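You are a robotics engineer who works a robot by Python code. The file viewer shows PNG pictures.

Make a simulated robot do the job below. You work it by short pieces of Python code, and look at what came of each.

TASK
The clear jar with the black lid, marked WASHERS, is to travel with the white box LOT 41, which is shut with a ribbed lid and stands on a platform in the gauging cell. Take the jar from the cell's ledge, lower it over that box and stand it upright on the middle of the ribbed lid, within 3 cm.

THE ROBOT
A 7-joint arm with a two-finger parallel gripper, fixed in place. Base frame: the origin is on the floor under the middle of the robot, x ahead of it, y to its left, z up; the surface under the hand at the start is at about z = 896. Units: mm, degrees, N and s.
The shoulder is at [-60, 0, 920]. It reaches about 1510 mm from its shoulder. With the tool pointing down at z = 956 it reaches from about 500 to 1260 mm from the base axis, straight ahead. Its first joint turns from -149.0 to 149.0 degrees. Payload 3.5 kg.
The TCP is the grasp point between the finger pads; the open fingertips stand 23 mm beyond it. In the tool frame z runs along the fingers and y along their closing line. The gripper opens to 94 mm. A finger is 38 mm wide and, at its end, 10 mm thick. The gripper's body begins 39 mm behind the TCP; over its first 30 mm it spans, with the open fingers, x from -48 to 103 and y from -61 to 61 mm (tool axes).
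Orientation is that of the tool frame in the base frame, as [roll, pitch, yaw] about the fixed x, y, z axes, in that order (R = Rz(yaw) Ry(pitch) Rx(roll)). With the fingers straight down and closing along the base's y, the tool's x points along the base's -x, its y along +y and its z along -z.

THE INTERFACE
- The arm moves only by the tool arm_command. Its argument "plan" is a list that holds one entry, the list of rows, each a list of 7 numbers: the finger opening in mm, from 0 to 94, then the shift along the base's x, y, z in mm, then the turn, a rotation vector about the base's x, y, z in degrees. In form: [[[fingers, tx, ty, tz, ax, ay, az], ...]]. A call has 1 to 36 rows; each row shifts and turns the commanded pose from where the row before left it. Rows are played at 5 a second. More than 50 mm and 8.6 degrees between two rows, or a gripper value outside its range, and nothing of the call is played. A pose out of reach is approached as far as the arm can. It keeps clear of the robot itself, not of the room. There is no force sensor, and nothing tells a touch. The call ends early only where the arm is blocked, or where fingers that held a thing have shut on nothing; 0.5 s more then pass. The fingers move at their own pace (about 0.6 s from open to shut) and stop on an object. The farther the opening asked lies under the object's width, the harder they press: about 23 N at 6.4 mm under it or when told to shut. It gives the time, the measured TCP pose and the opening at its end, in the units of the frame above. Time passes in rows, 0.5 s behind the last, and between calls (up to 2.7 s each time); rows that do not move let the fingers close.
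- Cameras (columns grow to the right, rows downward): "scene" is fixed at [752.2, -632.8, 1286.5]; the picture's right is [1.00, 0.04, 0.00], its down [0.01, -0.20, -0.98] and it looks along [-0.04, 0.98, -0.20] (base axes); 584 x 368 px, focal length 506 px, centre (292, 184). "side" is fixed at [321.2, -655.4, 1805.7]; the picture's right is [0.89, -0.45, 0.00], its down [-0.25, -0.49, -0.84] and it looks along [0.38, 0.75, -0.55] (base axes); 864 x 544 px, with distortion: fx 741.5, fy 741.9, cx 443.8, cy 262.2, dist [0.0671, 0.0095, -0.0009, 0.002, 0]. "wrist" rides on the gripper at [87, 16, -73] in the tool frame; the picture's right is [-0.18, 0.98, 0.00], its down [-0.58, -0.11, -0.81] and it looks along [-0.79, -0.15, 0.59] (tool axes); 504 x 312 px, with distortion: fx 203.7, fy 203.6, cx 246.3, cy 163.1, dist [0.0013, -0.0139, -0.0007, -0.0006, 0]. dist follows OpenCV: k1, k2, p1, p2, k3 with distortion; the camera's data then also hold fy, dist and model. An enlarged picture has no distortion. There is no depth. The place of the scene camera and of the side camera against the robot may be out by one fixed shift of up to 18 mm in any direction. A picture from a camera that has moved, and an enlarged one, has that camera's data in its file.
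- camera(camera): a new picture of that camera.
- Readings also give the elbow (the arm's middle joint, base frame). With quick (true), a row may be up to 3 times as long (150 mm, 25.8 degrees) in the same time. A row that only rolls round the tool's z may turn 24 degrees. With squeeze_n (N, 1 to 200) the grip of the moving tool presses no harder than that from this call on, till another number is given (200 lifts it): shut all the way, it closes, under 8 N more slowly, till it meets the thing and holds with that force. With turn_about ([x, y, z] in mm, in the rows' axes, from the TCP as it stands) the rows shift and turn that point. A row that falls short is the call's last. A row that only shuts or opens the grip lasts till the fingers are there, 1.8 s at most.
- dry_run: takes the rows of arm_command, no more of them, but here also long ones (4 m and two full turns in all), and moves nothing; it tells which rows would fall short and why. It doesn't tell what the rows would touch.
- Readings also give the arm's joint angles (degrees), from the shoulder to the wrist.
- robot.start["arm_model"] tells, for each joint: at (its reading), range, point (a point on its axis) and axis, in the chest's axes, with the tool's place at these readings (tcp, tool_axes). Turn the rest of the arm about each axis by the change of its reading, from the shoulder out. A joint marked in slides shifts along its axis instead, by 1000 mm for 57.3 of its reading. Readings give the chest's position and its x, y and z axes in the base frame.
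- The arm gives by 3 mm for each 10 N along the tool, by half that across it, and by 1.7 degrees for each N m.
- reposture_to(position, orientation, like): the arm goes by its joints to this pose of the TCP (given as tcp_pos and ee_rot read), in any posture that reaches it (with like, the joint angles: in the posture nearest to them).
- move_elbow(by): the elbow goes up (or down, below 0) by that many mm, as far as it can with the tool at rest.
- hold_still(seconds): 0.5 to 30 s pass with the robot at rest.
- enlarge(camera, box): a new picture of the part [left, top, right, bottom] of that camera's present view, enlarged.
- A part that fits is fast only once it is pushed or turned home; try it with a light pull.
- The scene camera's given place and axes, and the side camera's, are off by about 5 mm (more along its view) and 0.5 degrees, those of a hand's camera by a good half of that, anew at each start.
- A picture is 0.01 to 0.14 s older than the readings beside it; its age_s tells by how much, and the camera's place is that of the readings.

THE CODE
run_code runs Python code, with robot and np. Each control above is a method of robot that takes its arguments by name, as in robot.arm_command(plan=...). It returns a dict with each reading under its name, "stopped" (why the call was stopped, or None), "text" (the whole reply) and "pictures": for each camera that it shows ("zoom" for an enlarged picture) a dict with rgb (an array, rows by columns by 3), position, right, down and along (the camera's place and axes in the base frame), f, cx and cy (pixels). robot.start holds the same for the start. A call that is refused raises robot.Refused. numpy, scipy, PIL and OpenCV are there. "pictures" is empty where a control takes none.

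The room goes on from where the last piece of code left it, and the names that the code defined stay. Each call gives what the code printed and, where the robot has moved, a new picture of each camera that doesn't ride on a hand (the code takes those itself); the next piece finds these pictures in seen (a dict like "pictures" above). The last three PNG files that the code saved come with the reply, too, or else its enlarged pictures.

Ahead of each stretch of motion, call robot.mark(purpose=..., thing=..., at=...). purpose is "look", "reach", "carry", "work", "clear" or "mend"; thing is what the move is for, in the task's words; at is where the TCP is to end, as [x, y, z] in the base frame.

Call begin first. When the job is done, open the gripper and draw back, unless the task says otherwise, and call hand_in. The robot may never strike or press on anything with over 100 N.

Request:
begin()

```text
The code runs in /workdir/runs/start0.
time: 0.0
tcp_pos: [892.4, 639.9, 1252.0]
ee_rot: [-179.9, 0.0, 179.9]
opening: 94.1
joint angles: [-33.8, 113.8, 20.4, 20.4, 0.0, -113.8, 33.8]
elbow: [818.3, 588.4, 1387.6]
chest position: [-60.0, 1.5, 919.0]
chest axes: [[1.0, 0.0002, 0.0001], [-0.0002, 1.0, -0.0013], [-0.0001, 0.0013, 1.0]]
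at 0 s; pictures: scene, side
```

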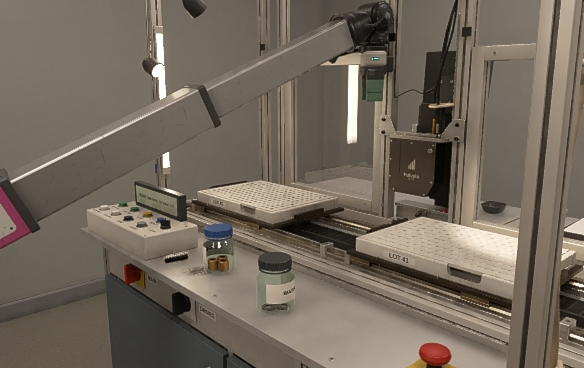

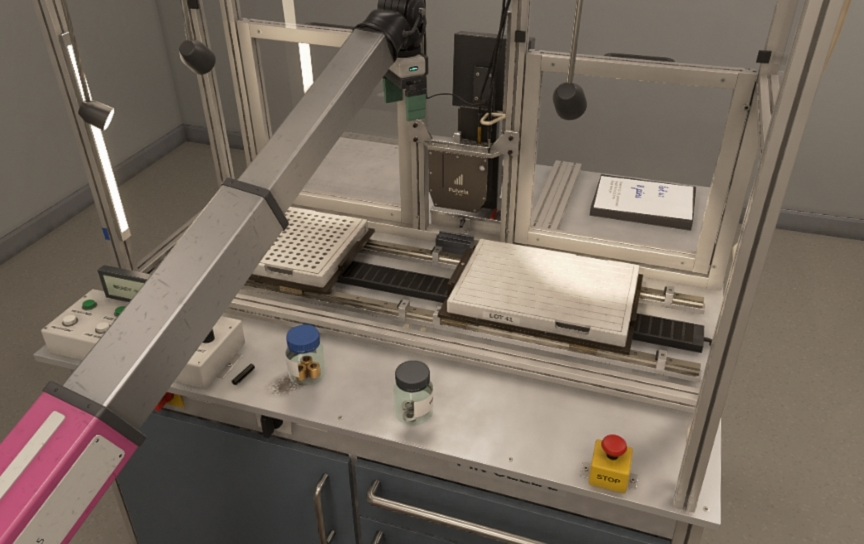

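```python
s=robot.start
for k,v in s.items():
    if k!='pictures': print(k,v)
for k,p in s['pictures'].items():
    print(k,{a:b for a,b in p.items() if a!='rgb'})
from PIL import Image
w=robot.camera(camera='wrist')
print({a:b for a,b in w['pictures']['wrist'].items() if a!='rgb'})
Image.fromarray(w['pictures']['wrist']['rgb']).resize((1008,624)).save('w.png')
for c in ['scene','side']:
    im=Image.fromarray(s['pictures'][c]['rgb']); im.resize((im.width*2,im.height*2),Image.LANCZOS).save(c+'.png')
```

```text
stopped None
text time: 0.0
tcp_pos: [892.4, 639.9, 1252.0]
ee_rot: [-179.9, 0.0, 179.9]
opening: 94.1
joint angles: [-33.8, 113.8, 20.4, 20.4, 0.0, -113.8, 33.8]
elbow: [818.3, 588.4, 1387.6]
chest position: [-60.0, 1.5, 919.0]
chest axes: [[1.0, 0.0002, 0.0001], [-0.0002, 1.0, -0.0013], [-0.0001, 0.0013, 1.0]]
time 0.0
tcp_pos [892.4, 639.9, 1252.0]
ee_rot [-179.9, 0.0, 179.9]
opening 94.1
joint angles [-33.8, 113.8, 20.4, 20.4, 0.0, -113.8, 33.8]
elbow [818.3, 588.4, 1387.6]
chest position [-60.0, 1.5, 919.0]
chest axes [[1.0, 0.0002, 0.0001], [-0.0002, 1.0, -0.0013], [-0.0001, 0.0013, 1.0]]
arm_model {'at': [-33.77, 113.78, 20.42, 20.42, 0.0, -113.77, 33.76], 'range': [[-147.0, 147.0], [38.0, 138.0], [0.0, 23.0], [0.0, 23.0], [-164.0, 164.0], [-115.0, 115.0], [-172.0, 172.0]], 'point': [[0.1, -1.0, -129.1], [0.1, -1.2, 0.9], [590.7, 393.4, 314.4], [877.0, 584.7, 466.4], [877.0, 584.7, 466.4], [953.1, 635.5, 506.7], [953.1, 635.6, 441.7]], 'axis': [[-0.0001, 0.0013, -1.0], [0.5559, -0.8312, -0.0011], [0.7607, 0.5082, 0.4038], [0.7607, 0.5082, 0.4038], [0.7607, 0.5082, 0.4038], [0.5559, -0.8312, -0.0012], [0.0, 0.0014, -1.0]], 'slides': [False, False, True, True, False, False, False], 'tcp': [953.1, 635.8, 334.7], 'tool_axes': [[-1.0, -0.0003, 0.0], [-0.0003,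 1.0, 0.0014], [0.0, 0.0014, -1.0]]}
scene {'position': array([ 752.2, -632.8, 1286.5]), 'right': array([0.999 , 0.0448, 0.    ]), 'down': array([ 0.0092, -0.2045, -0.9788]), 'along': array([-0.0438,  0.9778, -0.2047]), 'f': 505.5, 'cx': 292.0, 'cy': 184.0, 'age_s': 0.081}
wrist {'position': array([ 806.1,  654.3, 1325. ]), 'right': array([ 0.1838,  0.983 , -0.0019]), 'down': array([ 0.5794, -0.1069,  0.808 ]), 'along': array([ 0.794 , -0.1496, -0.5892]), 'f': 203.7, 'cx': 246.3, 'cy': 163.1, 'fy': 203.6, 'dist': array([ 0.0013, -0.0139, -0.0007, -0.0006,  0.    ]), 'model': 'radial', 'age_s': 0.038}
side {'position': array([ 321.2, -655.4, 1805.7]), 'right': array([ 0.8924, -0.4512,  0.    ]), 'down': array([-0.2475, -0.4895, -0.8362]), 'along': array([ 0.3773,  0.7462, -0.5485]), 'f': 741.5, 'cx': 443.8, 'cy': 262.2, 'fy': 741.9, 'dist': array([ 0.0671,  0.0095, -0.0009,  0.002 ,  0.    ]), 'model': 'radial', 'age_s': 0.074}
{'position': array([ 806.1,  654.3, 1325. ]), 'right': array([ 0.1838,  0.983 , -0.0019]), 'down': array([ 0.5794, -0.1069,  0.808 ]), 'along': array([ 0.794 , -0.1496, -0.5892]), 'f': 203.7, 'cx': 246.3, 'cy': 163.1, 'fy': 203.6, 'dist': array([ 0.0013, -0.0139, -0.0007, -0.0006,  0.    ]), 'model': 'radial', 'age_s': 0.038}
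at 0 s; pictures: w.png, scene.png, side.png
```

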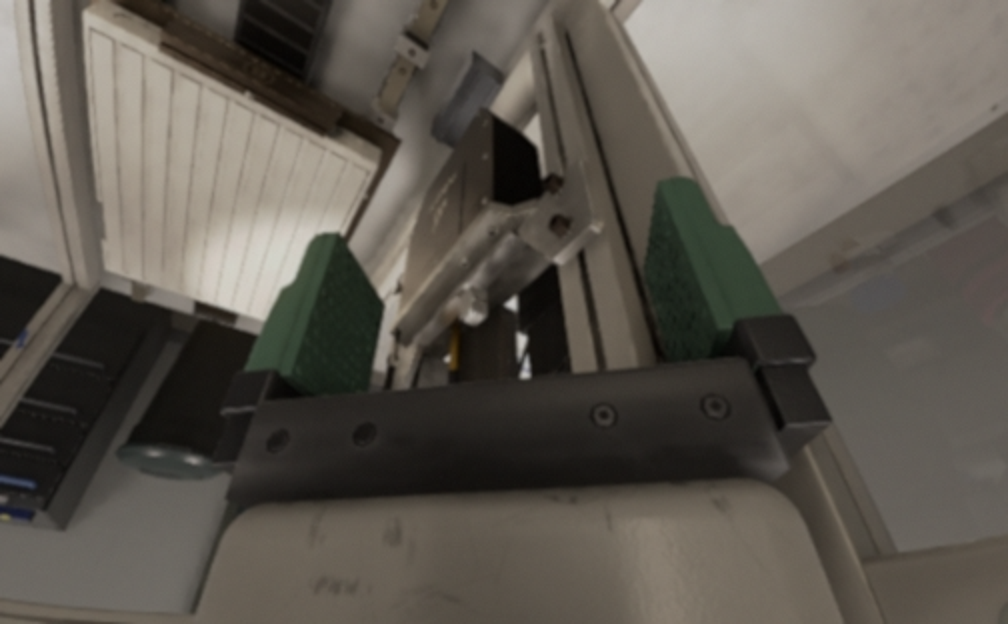

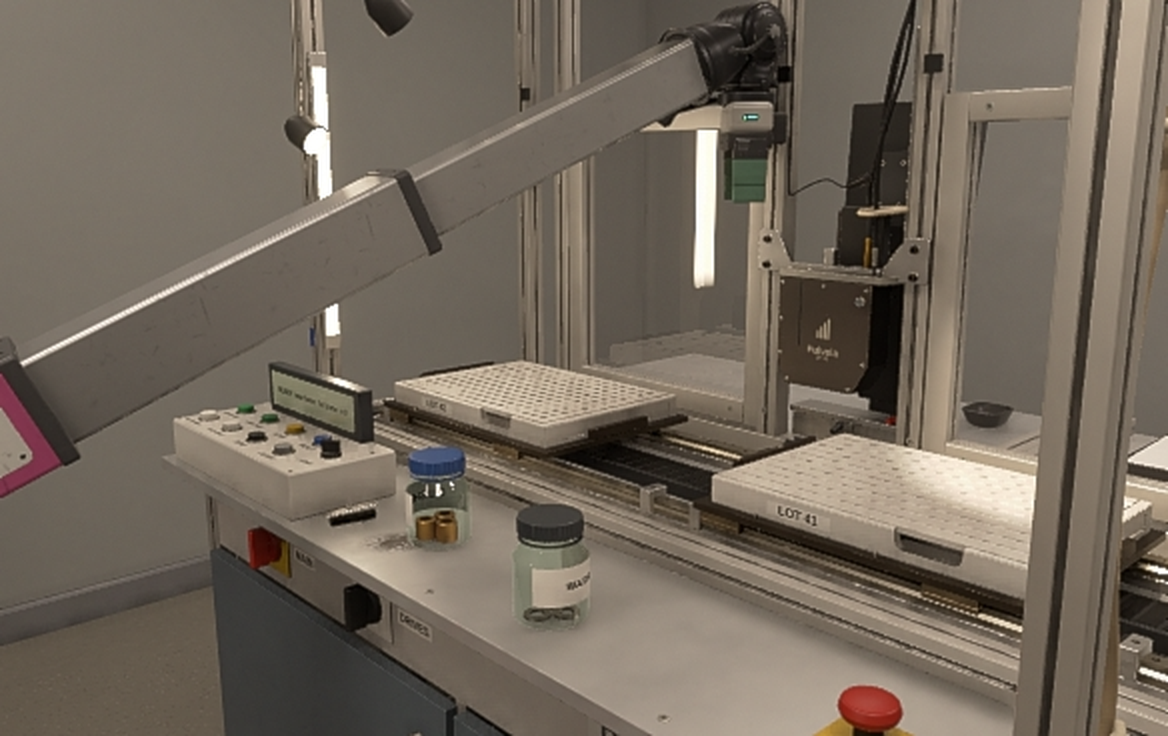

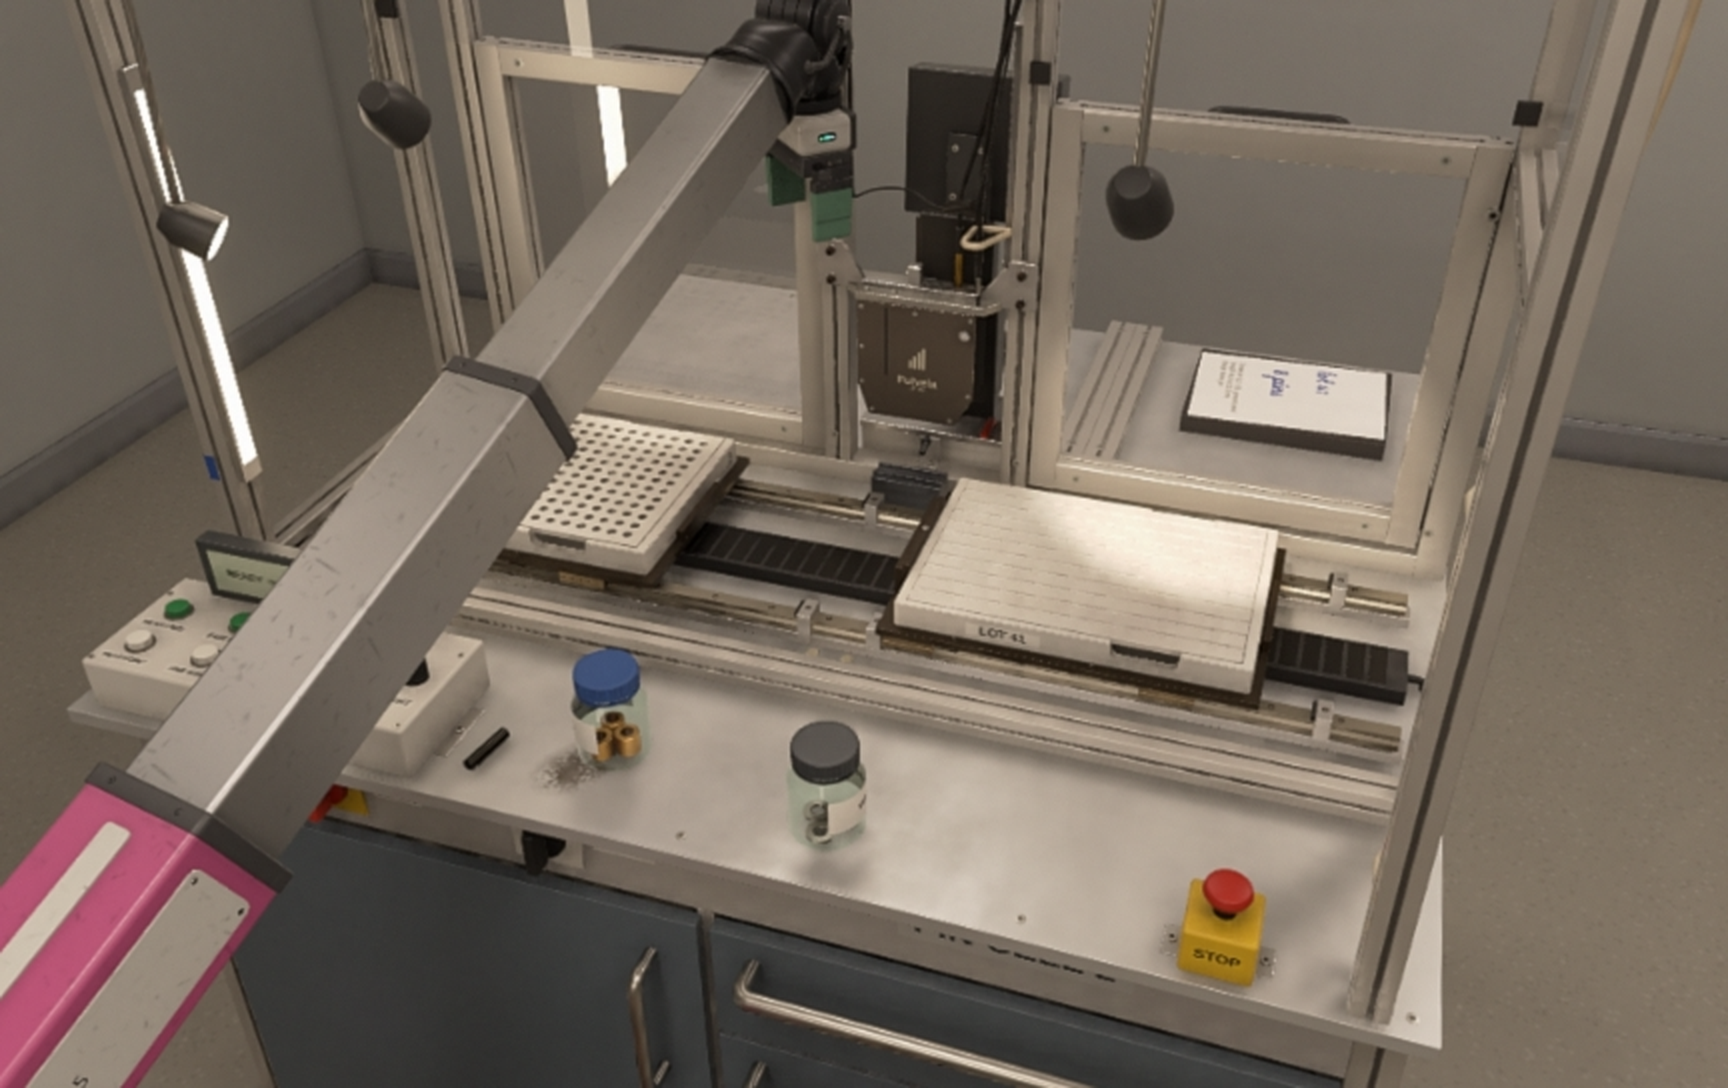

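```python
Z={}
def zoom(name,cam,box):
    r=robot.enlarge(camera=cam,box=box); p=r['pictures']['zoom']; Z[name]=p
    Image.fromarray(p['rgb']).save(name+'.png')
    print(name,p['rgb'].shape,{a:b for a,b in p.items() if a!='rgb'})
    return p
zoom('jar_sc','scene',[232,240,322,325])
zoom('jar_si','side',[368,350,460,436])
zoom('box_si','side',[425,220,665,370])
```

```text
jar_sc (368, 584, 3) {'position': array([ 752.2, -632.8, 1286.5]), 'right': array([0.999 , 0.0448, 0.    ]), 'down': array([ 0.0092, -0.2045, -0.9788]), 'along': array([-0.0438,  0.9778, -0.2047]), 'f': 2188.7, 'cx': 356.9, 'cy': -242.4, 'age_s': 0.081}
jar_si (544, 864, 3) {'position': array([ 321.2, -655.4, 1805.7]), 'right': array([ 0.8924, -0.4512,  0.    ]), 'down': array([-0.2475, -0.4895, -0.8362]), 'along': array([ 0.3773,  0.7462, -0.5485]), 'f': 4716.5, 'cx': 621.4, 'cy': -557.8, 'age_s': 0.074}
box_si (544, 864, 3) {'position': array([ 321.2, -655.4, 1805.7]), 'right': array([ 0.8924, -0.4512,  0.    ]), 'down': array([-0.2475, -0.4895, -0.8362]), 'along': array([ 0.3773,  0.7462, -0.5485]), 'f': 2688.1, 'cx': 68.1, 'cy': 153.3, 'age_s': 0.074}
at 0 s; pictures: jar_sc.png, jar_si.png, box_si.png
```

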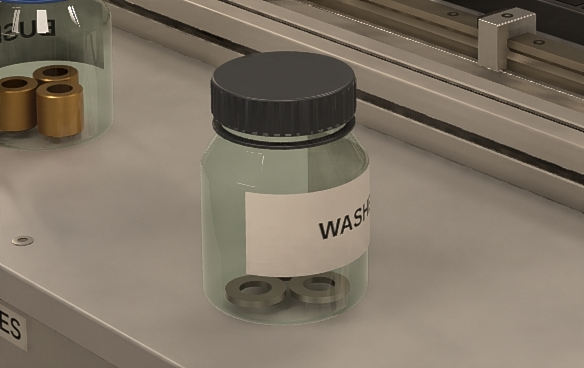

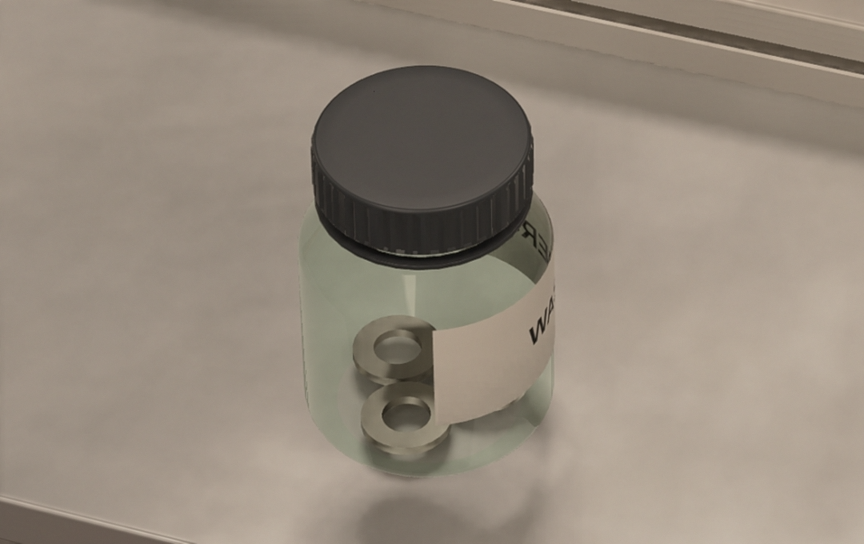

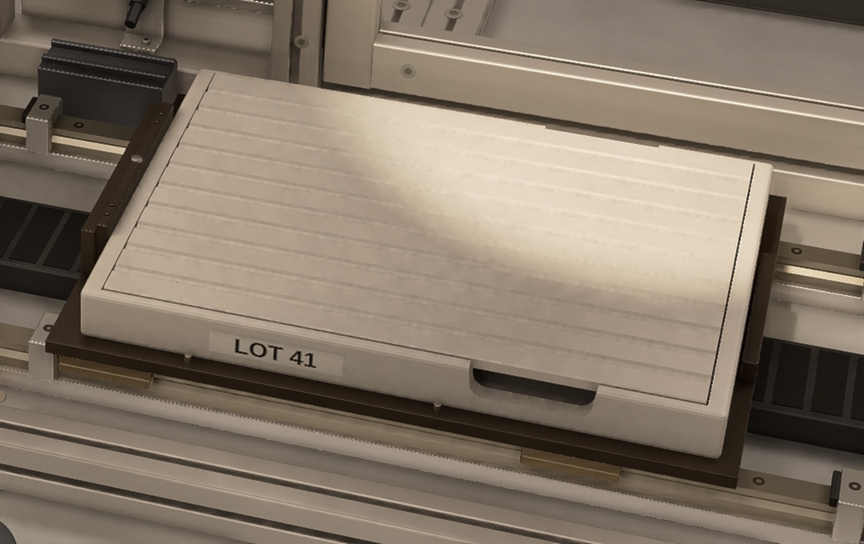

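```python
zoom('box_sc','scene',[345,190,584,330])
zoom('gr_sc','scene',[325,35,425,110])
zoom('gr_si','side',[350,40,470,130])
```

```text
box_sc (368, 584, 3) {'position': array([ 752.2, -632.8, 1286.5]), 'right': array([0.999 , 0.0448, 0.    ]), 'down': array([ 0.0092, -0.2045, -0.9788]), 'along': array([-0.0438,  0.9778, -0.2047]), 'f': 1235.3, 'cx': -129.5, 'cy': -1.7, 'age_s': 0.081}
gr_sc (368, 584, 3) {'position': array([ 752.2, -632.8, 1286.5]), 'right': array([0.999 , 0.0448, 0.    ]), 'down': array([ 0.0092, -0.2045, -0.9788]), 'along': array([-0.0438,  0.9778, -0.2047]), 'f': 2480.5, 'cx': -115.3, 'cy': 731.1, 'age_s': 0.081}
gr_si (544, 864, 3) {'position': array([ 321.2, -655.4, 1805.7]), 'right': array([ 0.8924, -0.4512,  0.    ]), 'down': array([-0.2475, -0.4895, -0.8362]), 'along': array([ 0.3773,  0.7462, -0.5485]), 'f': 4537.0, 'cx': 638.5, 'cy': 1349.6, 'age_s': 0.074}
at 0 s; pictures: box_sc.png, gr_sc.png, gr_si.png
```

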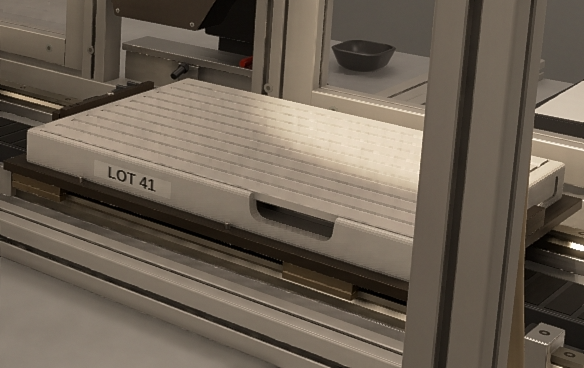

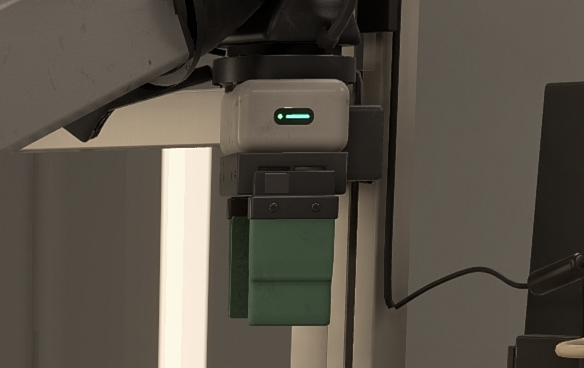

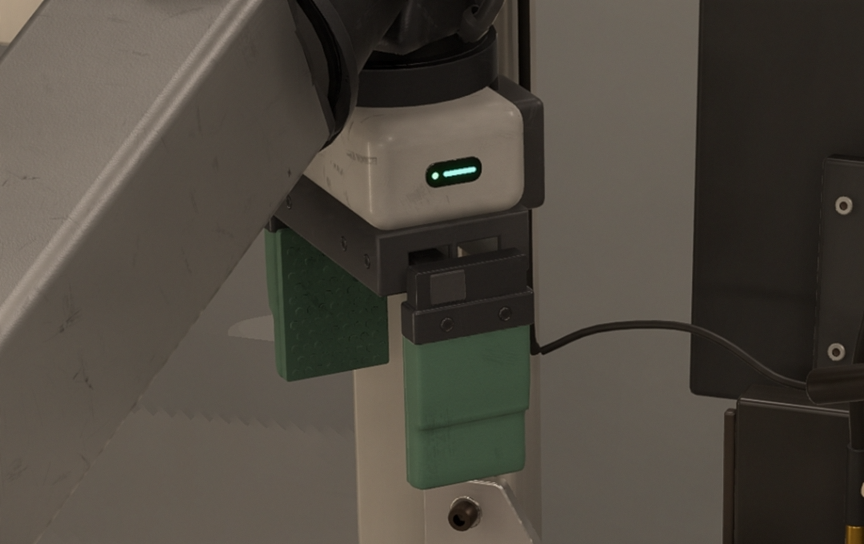

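```python
import cv2
def ray(p,u,v):
    if 'dist' in p:
        K=np.array([[p['f'],0,p['cx']],[0,p['fy'],p['cy']],[0,0,1.]])
        x,y=cv2.undistortPoints(np.array([[[u,v]]],float),K,np.array(p['dist']))[0,0]
    else: x,y=(u-p['cx'])/p['f'],(v-p['cy'])/p['f']
    d=p['right']*x+p['down']*y+p['along']; return np.array(p['position'],float),d/np.linalg.norm(d)
def proj(p,P):
    d=np.array(P,float)-p['position']; c=np.array([d@p['right'],d@p['down'],d@p['along']])
    if 'dist' in p:
        K=np.array([[p['f'],0,p['cx']],[0,p['fy'],p['cy']],[0,0,1.]])
        return cv2.projectPoints(c[None],np.zeros(3),np.zeros(3),K,np.array(p['dist']))[0][0,0]
    return np.array([p['cx']+p['f']*c[0]/c[2],p['cy']+p['f']*c[1]/c[2]])
def tri(*obs):
    A=np.zeros((3,3));b=np.zeros(3);R=[ray(*o) for o in obs]
    for o,d in R:
        M=np.eye(3)-np.outer(d,d);A+=M;b+=M@o
    P=np.linalg.solve(A,b)
    return P.round(1),[round(float(np.linalg.norm(np.cross(P-o,d))),1) for o,d in R]
def atz(p,u,v,z):
    o,d=ray(p,u,v); return (o+d*(z-o[2])/d[2]).round(1)
np.set_printoptions(suppress=True,precision=2)
print('near finger tip outer mid',tri((Z['gr_sc'],290,324),(Z['gr_si'],471,480)),'expect',[892.4,639.9-57,1229])
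print('far finger inner -x corner',tri((Z['gr_sc'],232,318),(Z['gr_si'],287,381)),'expect',[892.4-19,639.9+47,1229])
for P in [[892.4-19,639.9-57,1229],[892.4+19,639.9-57,1229],[892.4-19,639.9+47,1229],[892.4+19,639.9+47,1229]]:
    print(proj(Z['gr_sc'],P),proj(Z['gr_si'],P))
print('lid top',tri((Z['jar_sc'],283.5,75),(Z['jar_si'],422.5,137)))
print('jar bottom',tri((Z['jar_sc'],285,291),(Z['jar_si'],428,390)))
print('box FL',tri((Z['box_sc'],27,129),(Z['box_si'],82,291)))
print('box BL',tri((Z['box_sc'],189,78),(Z['box_si'],203,69)))
print('box BR',tri((Z['box_sc'],565,163),(Z['box_si'],772,165)))
```

```text
near finger tip outer mid (array([ 896.5,  604.8, 1233.8]), [1.3, 1.3]) expect [892.4, 582.9, 1229]
far finger inner -x corner (array([ 878.5,  714.9, 1232.3]), [1.5, 1.5]) expect [873.4, 686.9, 1229]
[249.03 334.25] [432.   533.51]
[328.43 334.42] [539.18 512.34]
[229.37 324.69] [303.01 423.68]
[302.52 324.83] [406.  404.6]
lid top (array([688.1, 186.2, 988.2]), [2.2, 2.2])
jar bottom (array([688.2, 188.4, 895.7]), [2.6, 2.6])
box FL (array([840.1, 357.7, 970.6]), [2.2, 2.2])
box BL (array([1007.9,  526.8,  969.2]), [1.4, 1.4])
box BR (array([1245.3,  293.4,  968.6]), [0.4, 0.4])
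at 0 s; pictures: none, as the robot has not moved
```

```python
zoom('box_w','wrist',[0,0,252,170])
zoom('box_w2','wrist',[20,0,120,62])
zoom('box_w3','wrist',[140,0,270,110])
```

```text
box_w (313, 504, 3) {'position': array([ 806.1,  654.3, 1325. ]), 'right': array([ 0.18,  0.98, -0.  ]), 'down': array([ 0.58, -0.11,  0.81]), 'along': array([ 0.79, -0.15, -0.59]), 'f': 345.9, 'cx': 473.7, 'cy': 300.1, 'age_s': 0.038}
box_w2 (313, 504, 3) {'position': array([ 806.1,  654.3, 1325. ]), 'right': array([ 0.18,  0.98, -0.  ]), 'down': array([ 0.58, -0.11,  0.81]), 'along': array([ 0.79, -0.15, -0.59]), 'f': 895.8, 'cx': 1056.9, 'cy': 758.5, 'age_s': 0.038}
box_w3 (313, 504, 3) {'position': array([ 806.1,  654.3, 1325. ]), 'right': array([ 0.18,  0.98, -0.  ]), 'down': array([ 0.58, -0.11,  0.81]), 'along': array([ 0.79, -0.15, -0.59]), 'f': 571.4, 'cx': 368.6, 'cy': 461.5, 'age_s': 0.038}
at 0 s; pictures: box_w.png, box_w2.png, box_w3.png
```

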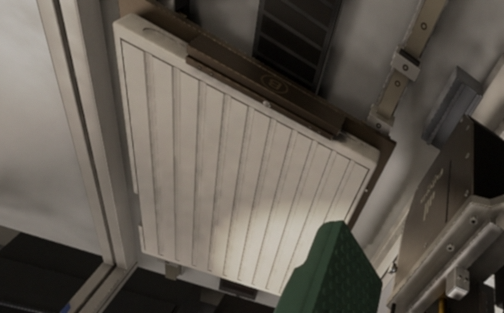

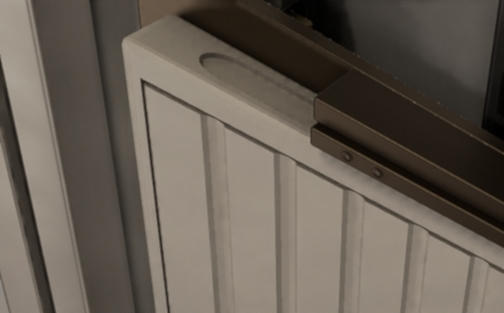

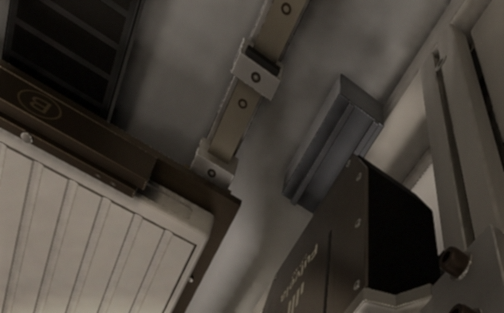

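```python
zoom('bl_si','side',[430,228,550,312])
zoom('br_si','side',[560,252,680,350])
zoom('bl_sc','scene',[345,205,443,267])
```

```text
bl_si (544, 864, 3) {'position': array([ 321.2, -655.4, 1805.7]), 'right': array([ 0.89, -0.45,  0.  ]), 'down': array([-0.25, -0.49, -0.84]), 'along': array([ 0.38,  0.75, -0.55]), 'f': 4804.6, 'cx': 133.2, 'cy': 221.3, 'age_s': 0.074}
br_si (544, 864, 3) {'position': array([ 321.2, -655.4, 1805.7]), 'right': array([ 0.89, -0.45,  0.  ]), 'down': array([-0.25, -0.49, -0.84]), 'along': array([ 0.38,  0.75, -0.55]), 'f': 4130.4, 'cx': -542.7, 'cy': 56.5, 'age_s': 0.074}
bl_sc (368, 584, 3) {'position': array([ 752.2, -632.8, 1286.5]), 'right': array([1.  , 0.04, 0.  ]), 'down': array([ 0.01, -0.2 , -0.98]), 'along': array([-0.04,  0.98, -0.2 ]), 'f': 3000.6, 'cx': -313.4, 'cy': -124.6, 'age_s': 0.081}
at 0 s; pictures: bl_si.png, br_si.png, bl_sc.png
```

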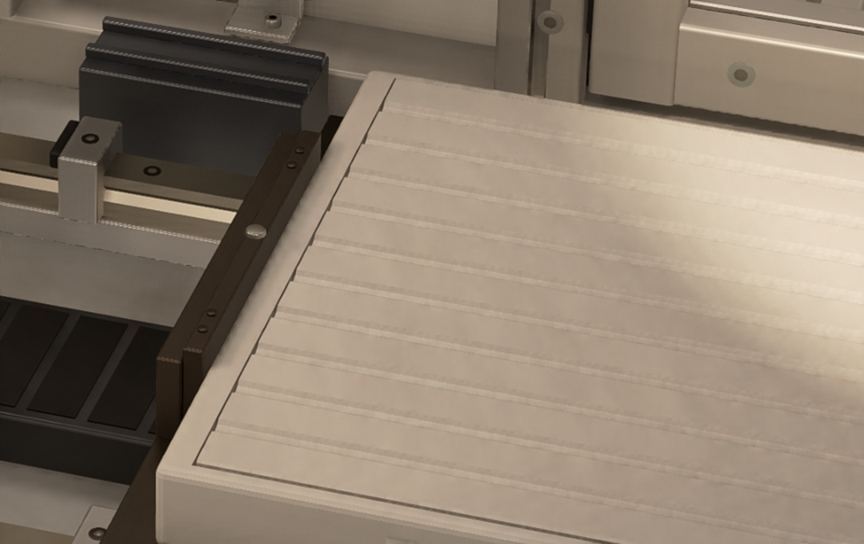

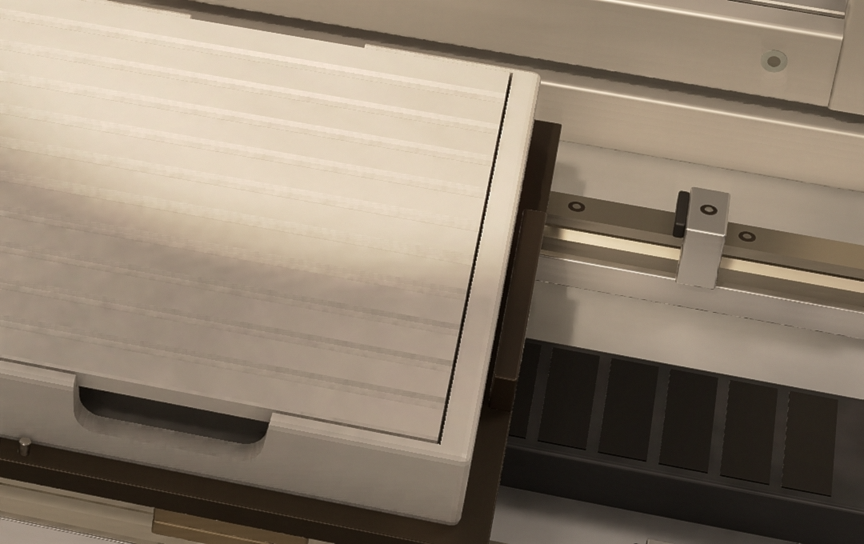

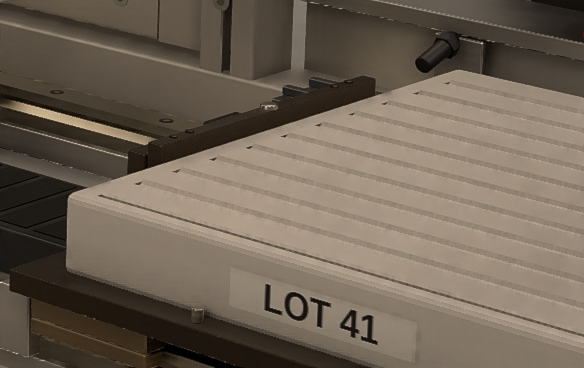

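```python
zoom('br_sc','scene',[486,225,584,287])
zoom('box_w4','wrist',[20,100,140,175])
zoom('lamp_sc','scene',[400,0,584,130])
```

```text
br_sc (368, 584, 3) {'position': array([ 752.2, -632.8, 1286.5]), 'right': array([1.  , 0.04, 0.  ]), 'down': array([ 0.01, -0.2 , -0.98]), 'along': array([-0.04,  0.98, -0.2 ]), 'f': 3000.6, 'cx': -1149.2, 'cy': -243.4, 'age_s': 0.081}
box_w4 (313, 504, 3) {'position': array([ 806.1,  654.3, 1325. ]), 'right': array([ 0.18,  0.98, -0.  ]), 'down': array([ 0.58, -0.11,  0.81]), 'along': array([ 0.79, -0.15, -0.59]), 'f': 819.9, 'cx': 931.7, 'cy': 261.0, 'age_s': 0.038}
lamp_sc (368, 584, 3) {'position': array([ 752.2, -632.8, 1286.5]), 'right': array([1.  , 0.04, 0.  ]), 'down': array([ 0.01, -0.2 , -0.98]), 'along': array([-0.04,  0.98, -0.2 ]), 'f': 1431.1, 'cx': -242.6, 'cy': 520.9, 'age_s': 0.081}
at 0 s; pictures: br_sc.png, box_w4.png, lamp_sc.png
```

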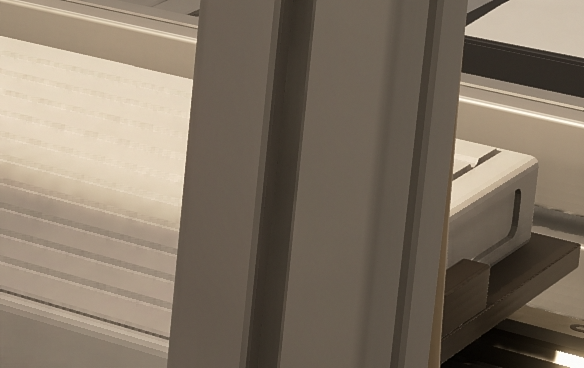

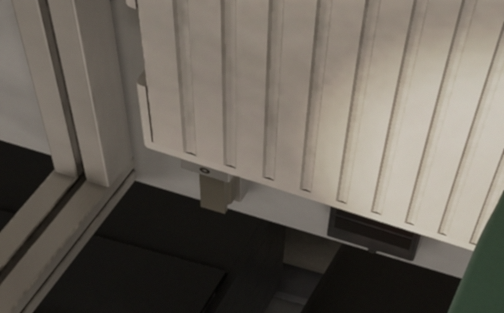

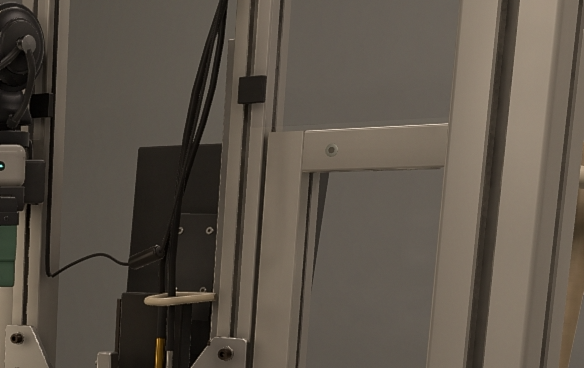

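```python
from scipy.optimize import least_squares
from scipy.spatial.transform import Rotation as Rot
Z['scene']=s['pictures']['scene'];Z['side']=s['pictures']['side']
def camof(n):
    p=Z[n]['position']
    return 'scene' if abs(p[1]+632.8)<.1 else 'side' if abs(p[1]+655.4)<.1 else 'wrist'
obs={
'lidFL':[('bl_sc',98,195),('bl_si',194,464),('box_w2',141,80)],
'lidBR':[('br_sc',500,149),('br_si',511,73)],
'lidFR':[('br_si',440,443),('box_w4',153,142)],
'lidBL':[('bl_si',394,78),('box_w3',196,244)],
'dome':[('bl_sc',269,106),('bl_si',255,231),('box_w3',26,138)],
'stopscrew':[('bl_si',90,138),('box_w3',256,77)],
'railscrew':[('bl_si',152,171),('box_w3',242.5,104),('bl_sc',166,120)],
'scr1':[('bl_si',202,329),('box_w2',347,156),('bl_sc',173,135)],
'scr2':[('bl_si',210.5,313),('box_w2',378,172),('bl_sc',190,130)],
'jarlid':[('jar_sc',283.5,75),('jar_si',422.5,137)],
}
known=[([892.4-19,639.9+47,1229],[('gr_sc',232,318),('gr_si',287,381)]),
([892.4,639.9-57,1229],[('gr_sc',290,325),('gr_si',472,480)]),
([892.4+19,639.9+47,1229],[('gr_si',389,363)])]
def corr(n,x):
    p=dict(Z[n]);c=camof(n);i={'scene':0,'side':6,'wrist':12}[c]
    A=np.array([p['right'],p['down'],p['along']]).T
    pos=p['position']+A@x[i:i+3]+(x[18:21] if c!='wrist' else 0)
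    A2=A@Rot.from_rotvec(np.radians(x[i+3:i+6])).as_matrix()
    p.update(position=pos,right=A2[:,0],down=A2[:,1],along=A2[:,2]);return p
sig=np.array([4,4,7,.4,.4,.4]*2+[2,2,3,.25,.25,.25]+[9,9,9])
def solve(verbose=True):
    names=list(obs)
    P0=[tri(*[(Z[n],u,v) for n,u,v in obs[k]])[0] for k in names]
    def res(y):
        x=y[:21];P=y[21:].reshape(-1,3);r=[x/sig];C={}
        def g(n):
            if n not in C:C[n]=corr(n,x)
            return C[n]
        for k,Q in zip(names,P):
            for n,u,v in obs[k]: r.append((proj(g(n),Q)-[u,v])/1.5)
        for Q,oo in known:
            for n,u,v in oo: r.append((proj(g(n),Q)-[u,v])/(3 if camof(n)=='scene' else 5))
        zs=np.array([P[names.index(k)][2] for k in ['lidFL','lidFR','lidBL','lidBR']]);r.append((zs-zs.mean())/0.7)
        return np.concatenate(r)
    o=least_squares(res,np.r_[np.zeros(21),np.ravel(P0)])
    sd=np.sqrt(np.diag(np.linalg.inv(o.jac.T@o.jac)))
    X=o.x[:21];P=dict(zip(names,o.x[21:].reshape(-1,3)))
    if verbose:
        print('cost',o.cost,X)
        for i,k in enumerate(names): print(k,P[k],sd[21+3*i:24+3*i],[ (proj(corr(n,X),P[k])-[u,v]).round(1) for n,u,v in obs[k]])
        for Q,oo in known: print([(proj(corr(n,X),Q)-[u,v]).round(1) for n,u,v in oo])
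    return X,P
X,P=solve()
C=lambda n:corr(n,X)
print('lid centre',np.mean([P[k] for k in ['lidFL','lidFR','lidBL','lidBR']],0))
print('jar bottom',tri((C('jar_sc'),285,291),(C('jar_si'),428,390)))
print('lamp1',tri((C('scene'),195,6),(C('side'),197,57)),'lamp2',tri((C('scene'),152,67),(C('side'),97,115)))
print('blue',tri((C('scene'),218,228),(C('side'),303,334)),'stop',tri((C('scene'),435,352),(C('side'),614,443)))
o,d=ray(C('side'),569,100)
for t in range(900,1700,100): print(t,o+d*t,proj(C('scene'),o+d*t))
```

```text
cost 1066.1432819538181 [-38.08  -3.94  41.83  -0.34   3.91  -1.06  37.14   2.55  -3.56   0.37
  -0.66  -0.61  -9.57  -5.33  -5.97   0.87  -0.42  -1.57 -33.39 -32.5
  -2.25]
lidFL [842.02 318.98 973.25] [1.52 2.76 2.06] [array([ 0.2, -0.3]), array([ 2.8, -2.5]), array([-0.8, -2.5])]
lidBR [1225.13  264.2   976.  ] [3.36 3.47 2.23] [array([-1. ,  3.7]), array([ 0.6, -2.4])]
lidFR [1067.1    98.69  974.28] [2.44 3.87 2.25] [array([-0.2, -0.2]), array([-0.5,  1. ])]
lidBL [996.06 481.85 975.38] [1.61 2.27 2.06] [array([-1.8,  2.4]), array([1.2, 4.5])]
dome [913.35 414.22 978.12] [1.4  2.35 1.98] [array([-13.6,  -2. ]), array([9.2, 1.2]), array([4.8, 4.2])]
stopscrew [915.28 546.18 938.51] [1.4  2.15 2.25] [array([-0.2,  0.1]), array([-0. ,  0.4])]
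railscrew [919.69 527.07 936.39] [1.36 2.14 2.19] [array([-26.1,  -3.7]), array([-13.5, -14. ]), array([40.4,  4.4])]
scr1 [873.06 373.57 978.07] [1.41 2.48 1.99] [array([ 5.9, -0.2]), array([1.6, 1.5]), array([-9. , -0.6])]
scr2 [879.55 380.27 977.96] [1.4  2.45 1.99] [array([ 6.5, -0.1]), array([1.9, 2.5]), array([-10.9,  -0.4])]
jarlid [676.15 138.66 996.55] [2.32 4.36 2.57] [array([ 3.4, -2.5]), array([-1.8,  2.3])]
[array([-24.5,  -9. ]), array([24.1, 10.8])]
[array([-12. ,  -5.4]), array([13. ,  6.7])]
[array([22.9, 11.6])]
lid centre [1032.58  290.93  974.73]
jar bottom (array([677. , 138.9, 909. ]), [0.9, 0.9])
lamp1 (array([ 483.9,  541.1, 1422. ]), [0.8, 0.8]) lamp2 (array([ 327.2,  742.8, 1284.4]), [10.0, 10.0])
blue (array([555.3, 342.6, 975.6]), [4.4, 4.4]) stop (array([ 858.3, -139.2, 1004.1]), [11.5, 11.5])
900 [ 814.11  -25.12 1490.61] [ 413.37 -120.36]
1000 [ 869.13   50.82 1455.87] [439.57 -64.54]
1100 [ 924.14  126.76 1421.13] [459.66 -21.72]
1200 [ 979.15  202.7  1386.39] [475.57  12.16]
1300 [1034.17  278.64 1351.65] [488.47  39.64]
1400 [1089.18  354.57 1316.91] [499.14  62.38]
1500 [1144.19  430.51 1282.17] [508.12  81.51]
1600 [1199.21  506.45 1247.43] [515.77  97.82]
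at 0 s; pictures: none, as the robot has not moved
```

```python
obs['railscrew']=obs['railscrew'][:2]
X,P=solve()
print('lid centre',np.mean([P[k] for k in ['lidFL','lidFR','lidBL','lidBR']],0))
print('jar bottom',tri((C('jar_sc'),285,291),(C('jar_si'),428,390)))
print('lamp1',tri((C('scene'),195,6),(C('side'),197,57)),'lamp2',tri((C('scene'),152,67),(C('side'),97,115)))
print('blue',tri((C('scene'),218,228),(C('side'),303,334)),'stop',tri((C('scene'),435,352),(C('side'),614,443)))
o,d=ray(C('side'),569,100)
for t in range(900,1700,100): print(t,o+d*t,proj(C('scene'),o+d*t))
zoom('lamp_si','side',[490,0,680,130]);zoom('lamp1_si','side',[110,0,300,130]);zoom('w_all','wrist',[0,100,200,312])
```

```text
cost 5.890680880995509 [ 1.33 -0.01  0.63  0.17 -0.2   0.05 -0.74  1.33  1.93 -0.23  0.15  0.
 -0.33 -1.8  -5.85  0.32 -0.11 -0.02  2.9   2.11 -7.55]
lidFL [847.42 336.76 971.62] [1.46 2.72 2.03] [array([ 0.6, -0.5]), array([-0.4,  0.1]), array([-0.3,  0.1])]
lidBR [1222.42  276.84  972.12] [3.19 3.39 2.2 ] [array([-0. ,  0.4]), array([-0. , -0.2])]
lidFR [1066.35  118.88  972.08] [2.34 3.84 2.21] [array([-0.1,  0.2]), array([0.2, 0.2])]
lidBL [1003.08  494.31  972.03] [1.57 2.25 2.05] [array([-0.2,  0.3]), array([0.1, 0.6])]
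dome [916.67 428.52 977.11] [1.34 2.31 1.95] [array([ 0. , -0.7]), array([0.3, 0.5]), array([ 0.4, -0.6])]
stopscrew [925.54 560.63 933.59] [1.4  2.15 2.25] [array([ 0., -0.]), array([ 0. , -0.1])]
railscrew [940.93 544.98 925.06] [1.46 2.19 2.3 ] [array([ 0.3, -0.2]), array([ 0. , -0.6])]
scr1 [877.91 389.87 976.78] [1.35 2.44 1.97] [array([ 0. , -0.3]), array([-0.1, -0.3]), array([0.3, 0.3])]
scr2 [884.31 396.4  976.66] [1.35 2.41 1.96] [array([ 0.3, -0.5]), array([-0. ,  0.1]), array([-0.5,  0.6])]
jarlid [688.79 174.88 986.84] [2.22 4.21 2.46] [array([ 0.1, -0.1]), array([-0. ,  0.1])]
[array([-1.7, -0.8]), array([-0.8,  0.7])]
[array([-0.8,  0.5]), array([-1.8,  0.7])]
[array([ 1. , -0.2])]
lid centre [1034.82  306.7   971.96]
jar bottom (array([688.7, 176.3, 896.2]), [0.3, 0.3])
lamp1 (array([ 494.9,  494.4, 1433.8]), [0.1, 0.1]) lamp2 (array([ 344. ,  651.1, 1311.1]), [0.2, 0.2])
blue (array([560.1, 346.5, 986.2]), [1.4, 1.4]) stop (array([899.1, -76.9, 963.6]), [0.5, 0.5])
900 [ 829.12   19.65 1474.49] [380.26 -90.68]
1000 [ 885.26   94.3  1438.77] [415.09 -43.5 ]
1100 [ 941.4   168.94 1403.05] [442.68  -6.12]
1200 [ 997.54  243.59 1367.33] [465.1   24.24]
1300 [1053.68  318.24 1331.61] [483.66  49.39]
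1400 [1109.82  392.88 1295.89] [499.28  70.55]
1500 [1165.97  467.53 1260.16] [512.61  88.61]
1600 [1222.11  542.18 1224.44] [524.12 104.2 ]
lamp_si (544, 864, 3) {'position': array([ 321.2, -655.4, 1805.7]), 'right': array([ 0.89, -0.45,  0.  ]), 'down': array([-0.25, -0.49, -0.84]), 'along': array([ 0.38,  0.75, -0.55]), 'f': 3130.2, 'cx': -157.2, 'cy': 1095.6, 'age_s': 0.074}
lamp1_si (544, 864, 3) {'position': array([ 321.2, -655.4, 1805.7]), 'right': array([ 0.89, -0.45,  0.  ]), 'down': array([-0.25, -0.49, -0.84]), 'along': array([ 0.38,  0.75, -0.55]), 'f': 3126.2, 'cx': 1426.6, 'cy': 1092.5, 'age_s': 0.074}
w_all (313, 504, 3) {'position': array([ 806.1,  654.3, 1325. ]), 'right': array([ 0.18,  0.98, -0.  ]), 'down': array([ 0.58, -0.11,  0.81]), 'along': array([ 0.79, -0.15, -0.59]), 'f': 281.9, 'cx': 409.5, 'cy': 90.1, 'age_s': 0.038}
at 0 s; pictures: lamp_si.png, lamp1_si.png, w_all.png
```

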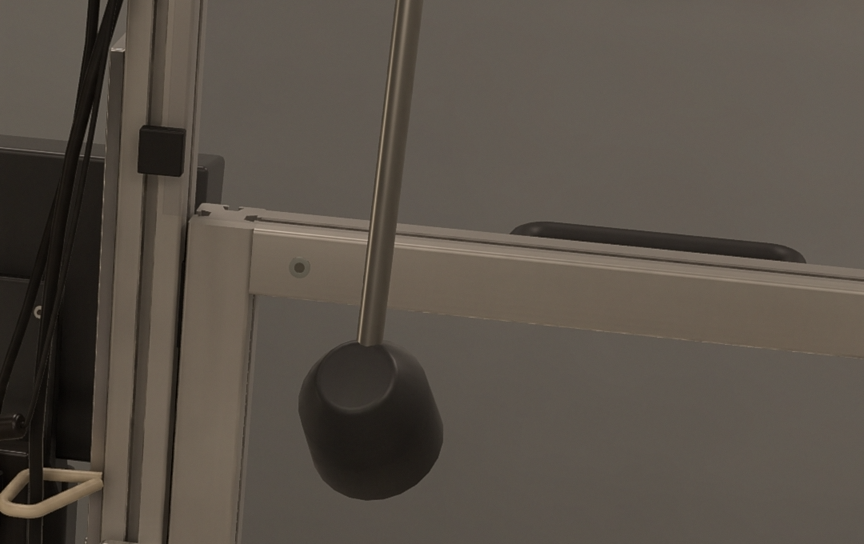

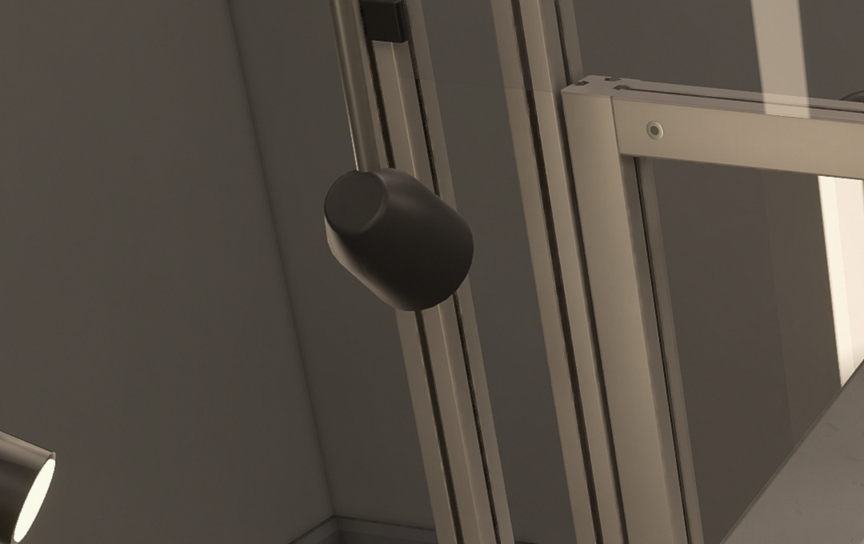

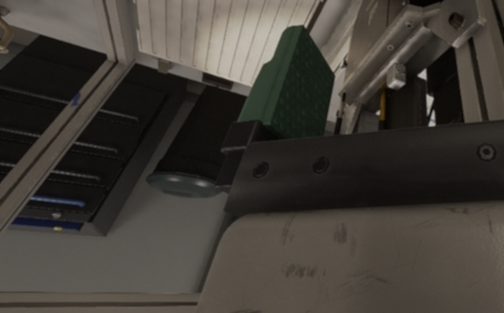

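```python
from PIL import ImageDraw
def circ(c,r,z): 
    a=np.linspace(0,2*np.pi,60);return np.c_[c[0]+r*np.cos(a),c[1]+r*np.sin(a),np.full(60,z)]
def overlay(p,curves,fn,sc=2):
    im=Image.fromarray(p['rgb']);im=im.resize((im.width*sc,im.height*sc),Image.LANCZOS);d=ImageDraw.Draw(im)
    for cv in curves: d.line([tuple((proj(p,q))*sc) for q in cv],fill=(255,0,0),width=1)
    im.save(fn)
J=P['jarlid'].copy()
overlay(C('jar_sc'),[circ(J,28.2,986.8),circ(J,28.2,970),circ(J,33.3,950),circ(J,33.3,898)],'o1.png')
zoom('disp','scene',[125,170,205,230])
def path_rows(pts,grip,start,vmax=45,acc=14):
    # pts: dense polyline; trapezoid speed profile, one row per 0.2 s
    pts=np.array(pts,float);sl=np.r_[0,np.cumsum(np.linalg.norm(np.diff(pts,axis=0),axis=1))];L=sl[-1]
    n=1
    while True:
        k=np.arange(n);v=np.minimum(vmax,np.minimum((k+.6)*acc,(n-k-.5)*acc))
        if v.sum()>=L:break
        n+=1
    ss=np.cumsum(v*L/v.sum());Q=np.array([np.interp(ss,sl,pts[:,i]) for i in range(3)]).T
    D=np.diff(np.vstack([start,Q]),axis=0)
    return [[float(grip)]+[float(a) for a in d]+[0.,0.,0.] for d in D],Q
def bez(*c):
    from math import comb
    c=np.array(c,float);n=len(c)-1;t=np.linspace(0,1,200)[:,None]
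    return sum(comb(n,i)*t**i*(1-t)**(n-i)*c[i] for i in range(n+1))
p0=np.array(s['tcp_pos']);pre=np.array([J[0],J[1]+.5,1040])
rows,Q=path_rows(bez(p0,[810,470,1180],[pre[0],pre[1],1095],pre),94,p0)
print(len(rows));print(np.c_[Q,np.degrees(np.arctan2(Q[:,2]+172-920,np.hypot(Q[:,0]+60,Q[:,1])))])
print(robot.dry_run(plan=[rows])['text'])
```

```text
disp (368, 584, 3) {'position': array([ 752.2, -632.8, 1286.5]), 'right': array([1.  , 0.04, 0.  ]), 'down': array([ 0.01, -0.2 , -0.98]), 'along': array([-0.04,  0.98, -0.2 ]), 'f': 3100.6, 'cx': 1070.9, 'cy': 85.9, 'age_s': 0.081}
16
[[ 889.12  633.11 1249.15   23.71]
 [ 880.43  614.93 1241.67   23.72]
 [ 866.47  585.17 1229.88   23.74]
 [ 849.44  548.11 1215.72   23.77]
 [ 832.62  510.85 1201.84   23.81]
 [ 815.98  473.46 1188.09   23.84]
 [ 799.51  436.   1174.33   23.86]
 [ 783.19  398.52 1160.44   23.86]
 [ 767.04  361.07 1146.27   23.81]
 [ 751.07  323.73 1131.62   23.72]
 [ 735.31  286.61 1116.21   23.54]
 [ 719.85  249.92 1099.53   23.23]
 [ 704.89  214.19 1080.5    22.71]
 [ 694.16  188.39 1061.96   21.99]
 [ 689.33  176.68 1046.52   21.19]
 [ 688.79  175.38 1040.     20.79]]
would fall short: row 12, 13, 14, 15 (row 12: the arm would meet the robot's body; short by 33.0 mm and 0.0 degrees; no clear posture reaches the last pose from here; it does with the tool turned by [15.0, 0.0, 0.0] degrees about the base axes)
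at 0 s; pictures: scene, side, o1.png, disp.png
```

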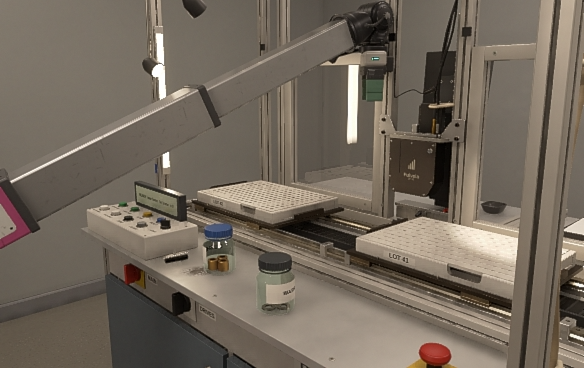

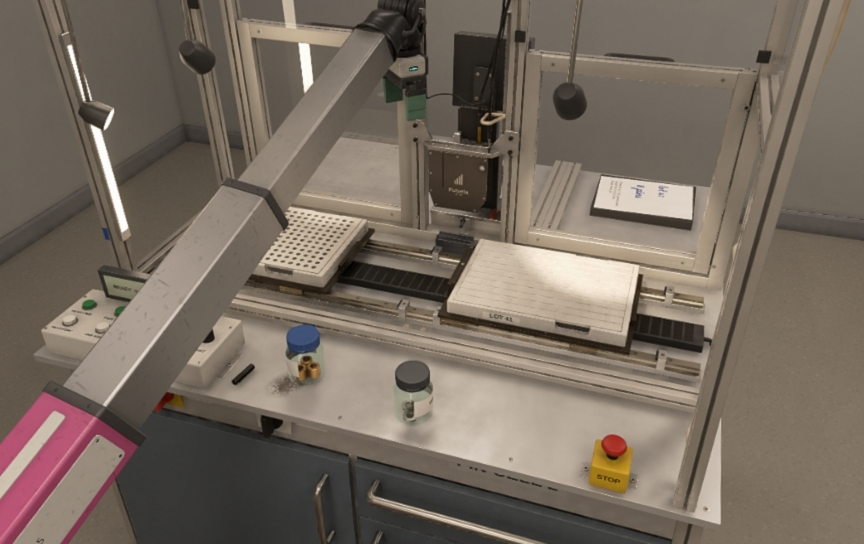

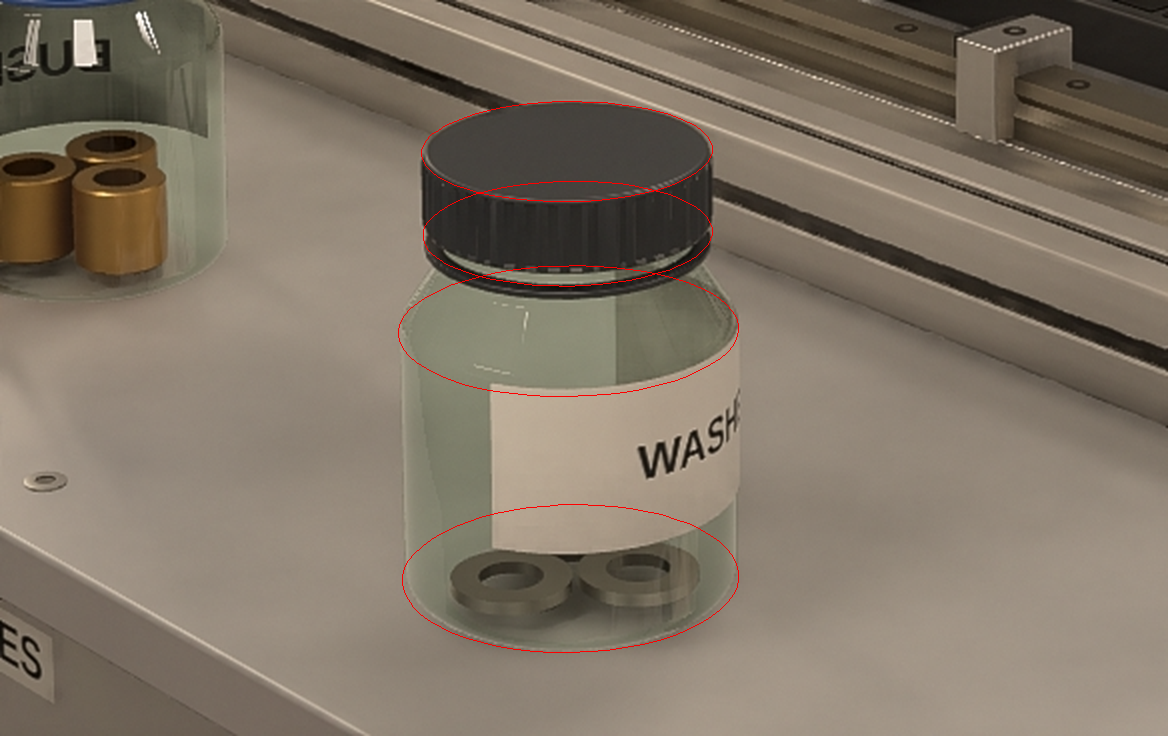

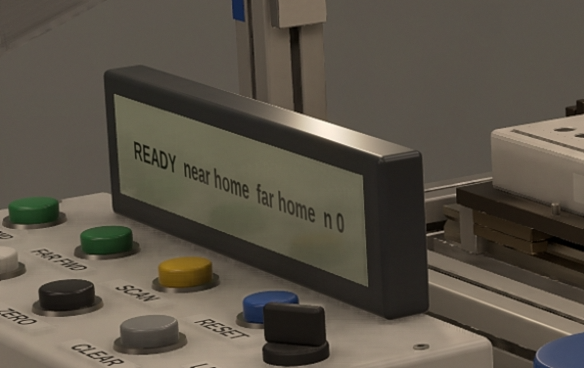

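```python
T=np.mean([P[k] for k in ['lidFL','lidFR','lidBL','lidBR']],0)
def with_yaw(rows,yaw,frac=0.8):
    R=np.array(rows);l=np.linalg.norm(R[:,1:4],axis=1);c=np.clip(np.cumsum(l)/l.sum()/frac,0,1)
    c=1-(1-c)**1.5
    R[:,6]=np.diff(np.r_[0,c])*yaw;return R.tolist()
for yaw in [-15,-21,-30,-45,-60]:
    r=with_yaw(rows,yaw,.95)+[[94,0,0,-84,0,0,0],[60,0,0,110,0,0,0],[60,T[0]-pre[0],T[1]-pre[1],10,0,0,0],[60,0,0,-44,0,0,0],[94,0,0,120,0,0,0]]
    print(yaw,robot.dry_run(plan=[[[float(a) for a in q] for q in r]])['text'])
```

```text
-15 every row is in reach
-21 every row is in reach
-30 every row is in reach
-45 every row is in reach
-60 every row is in reach
at 0 s; pictures: scene, side
```

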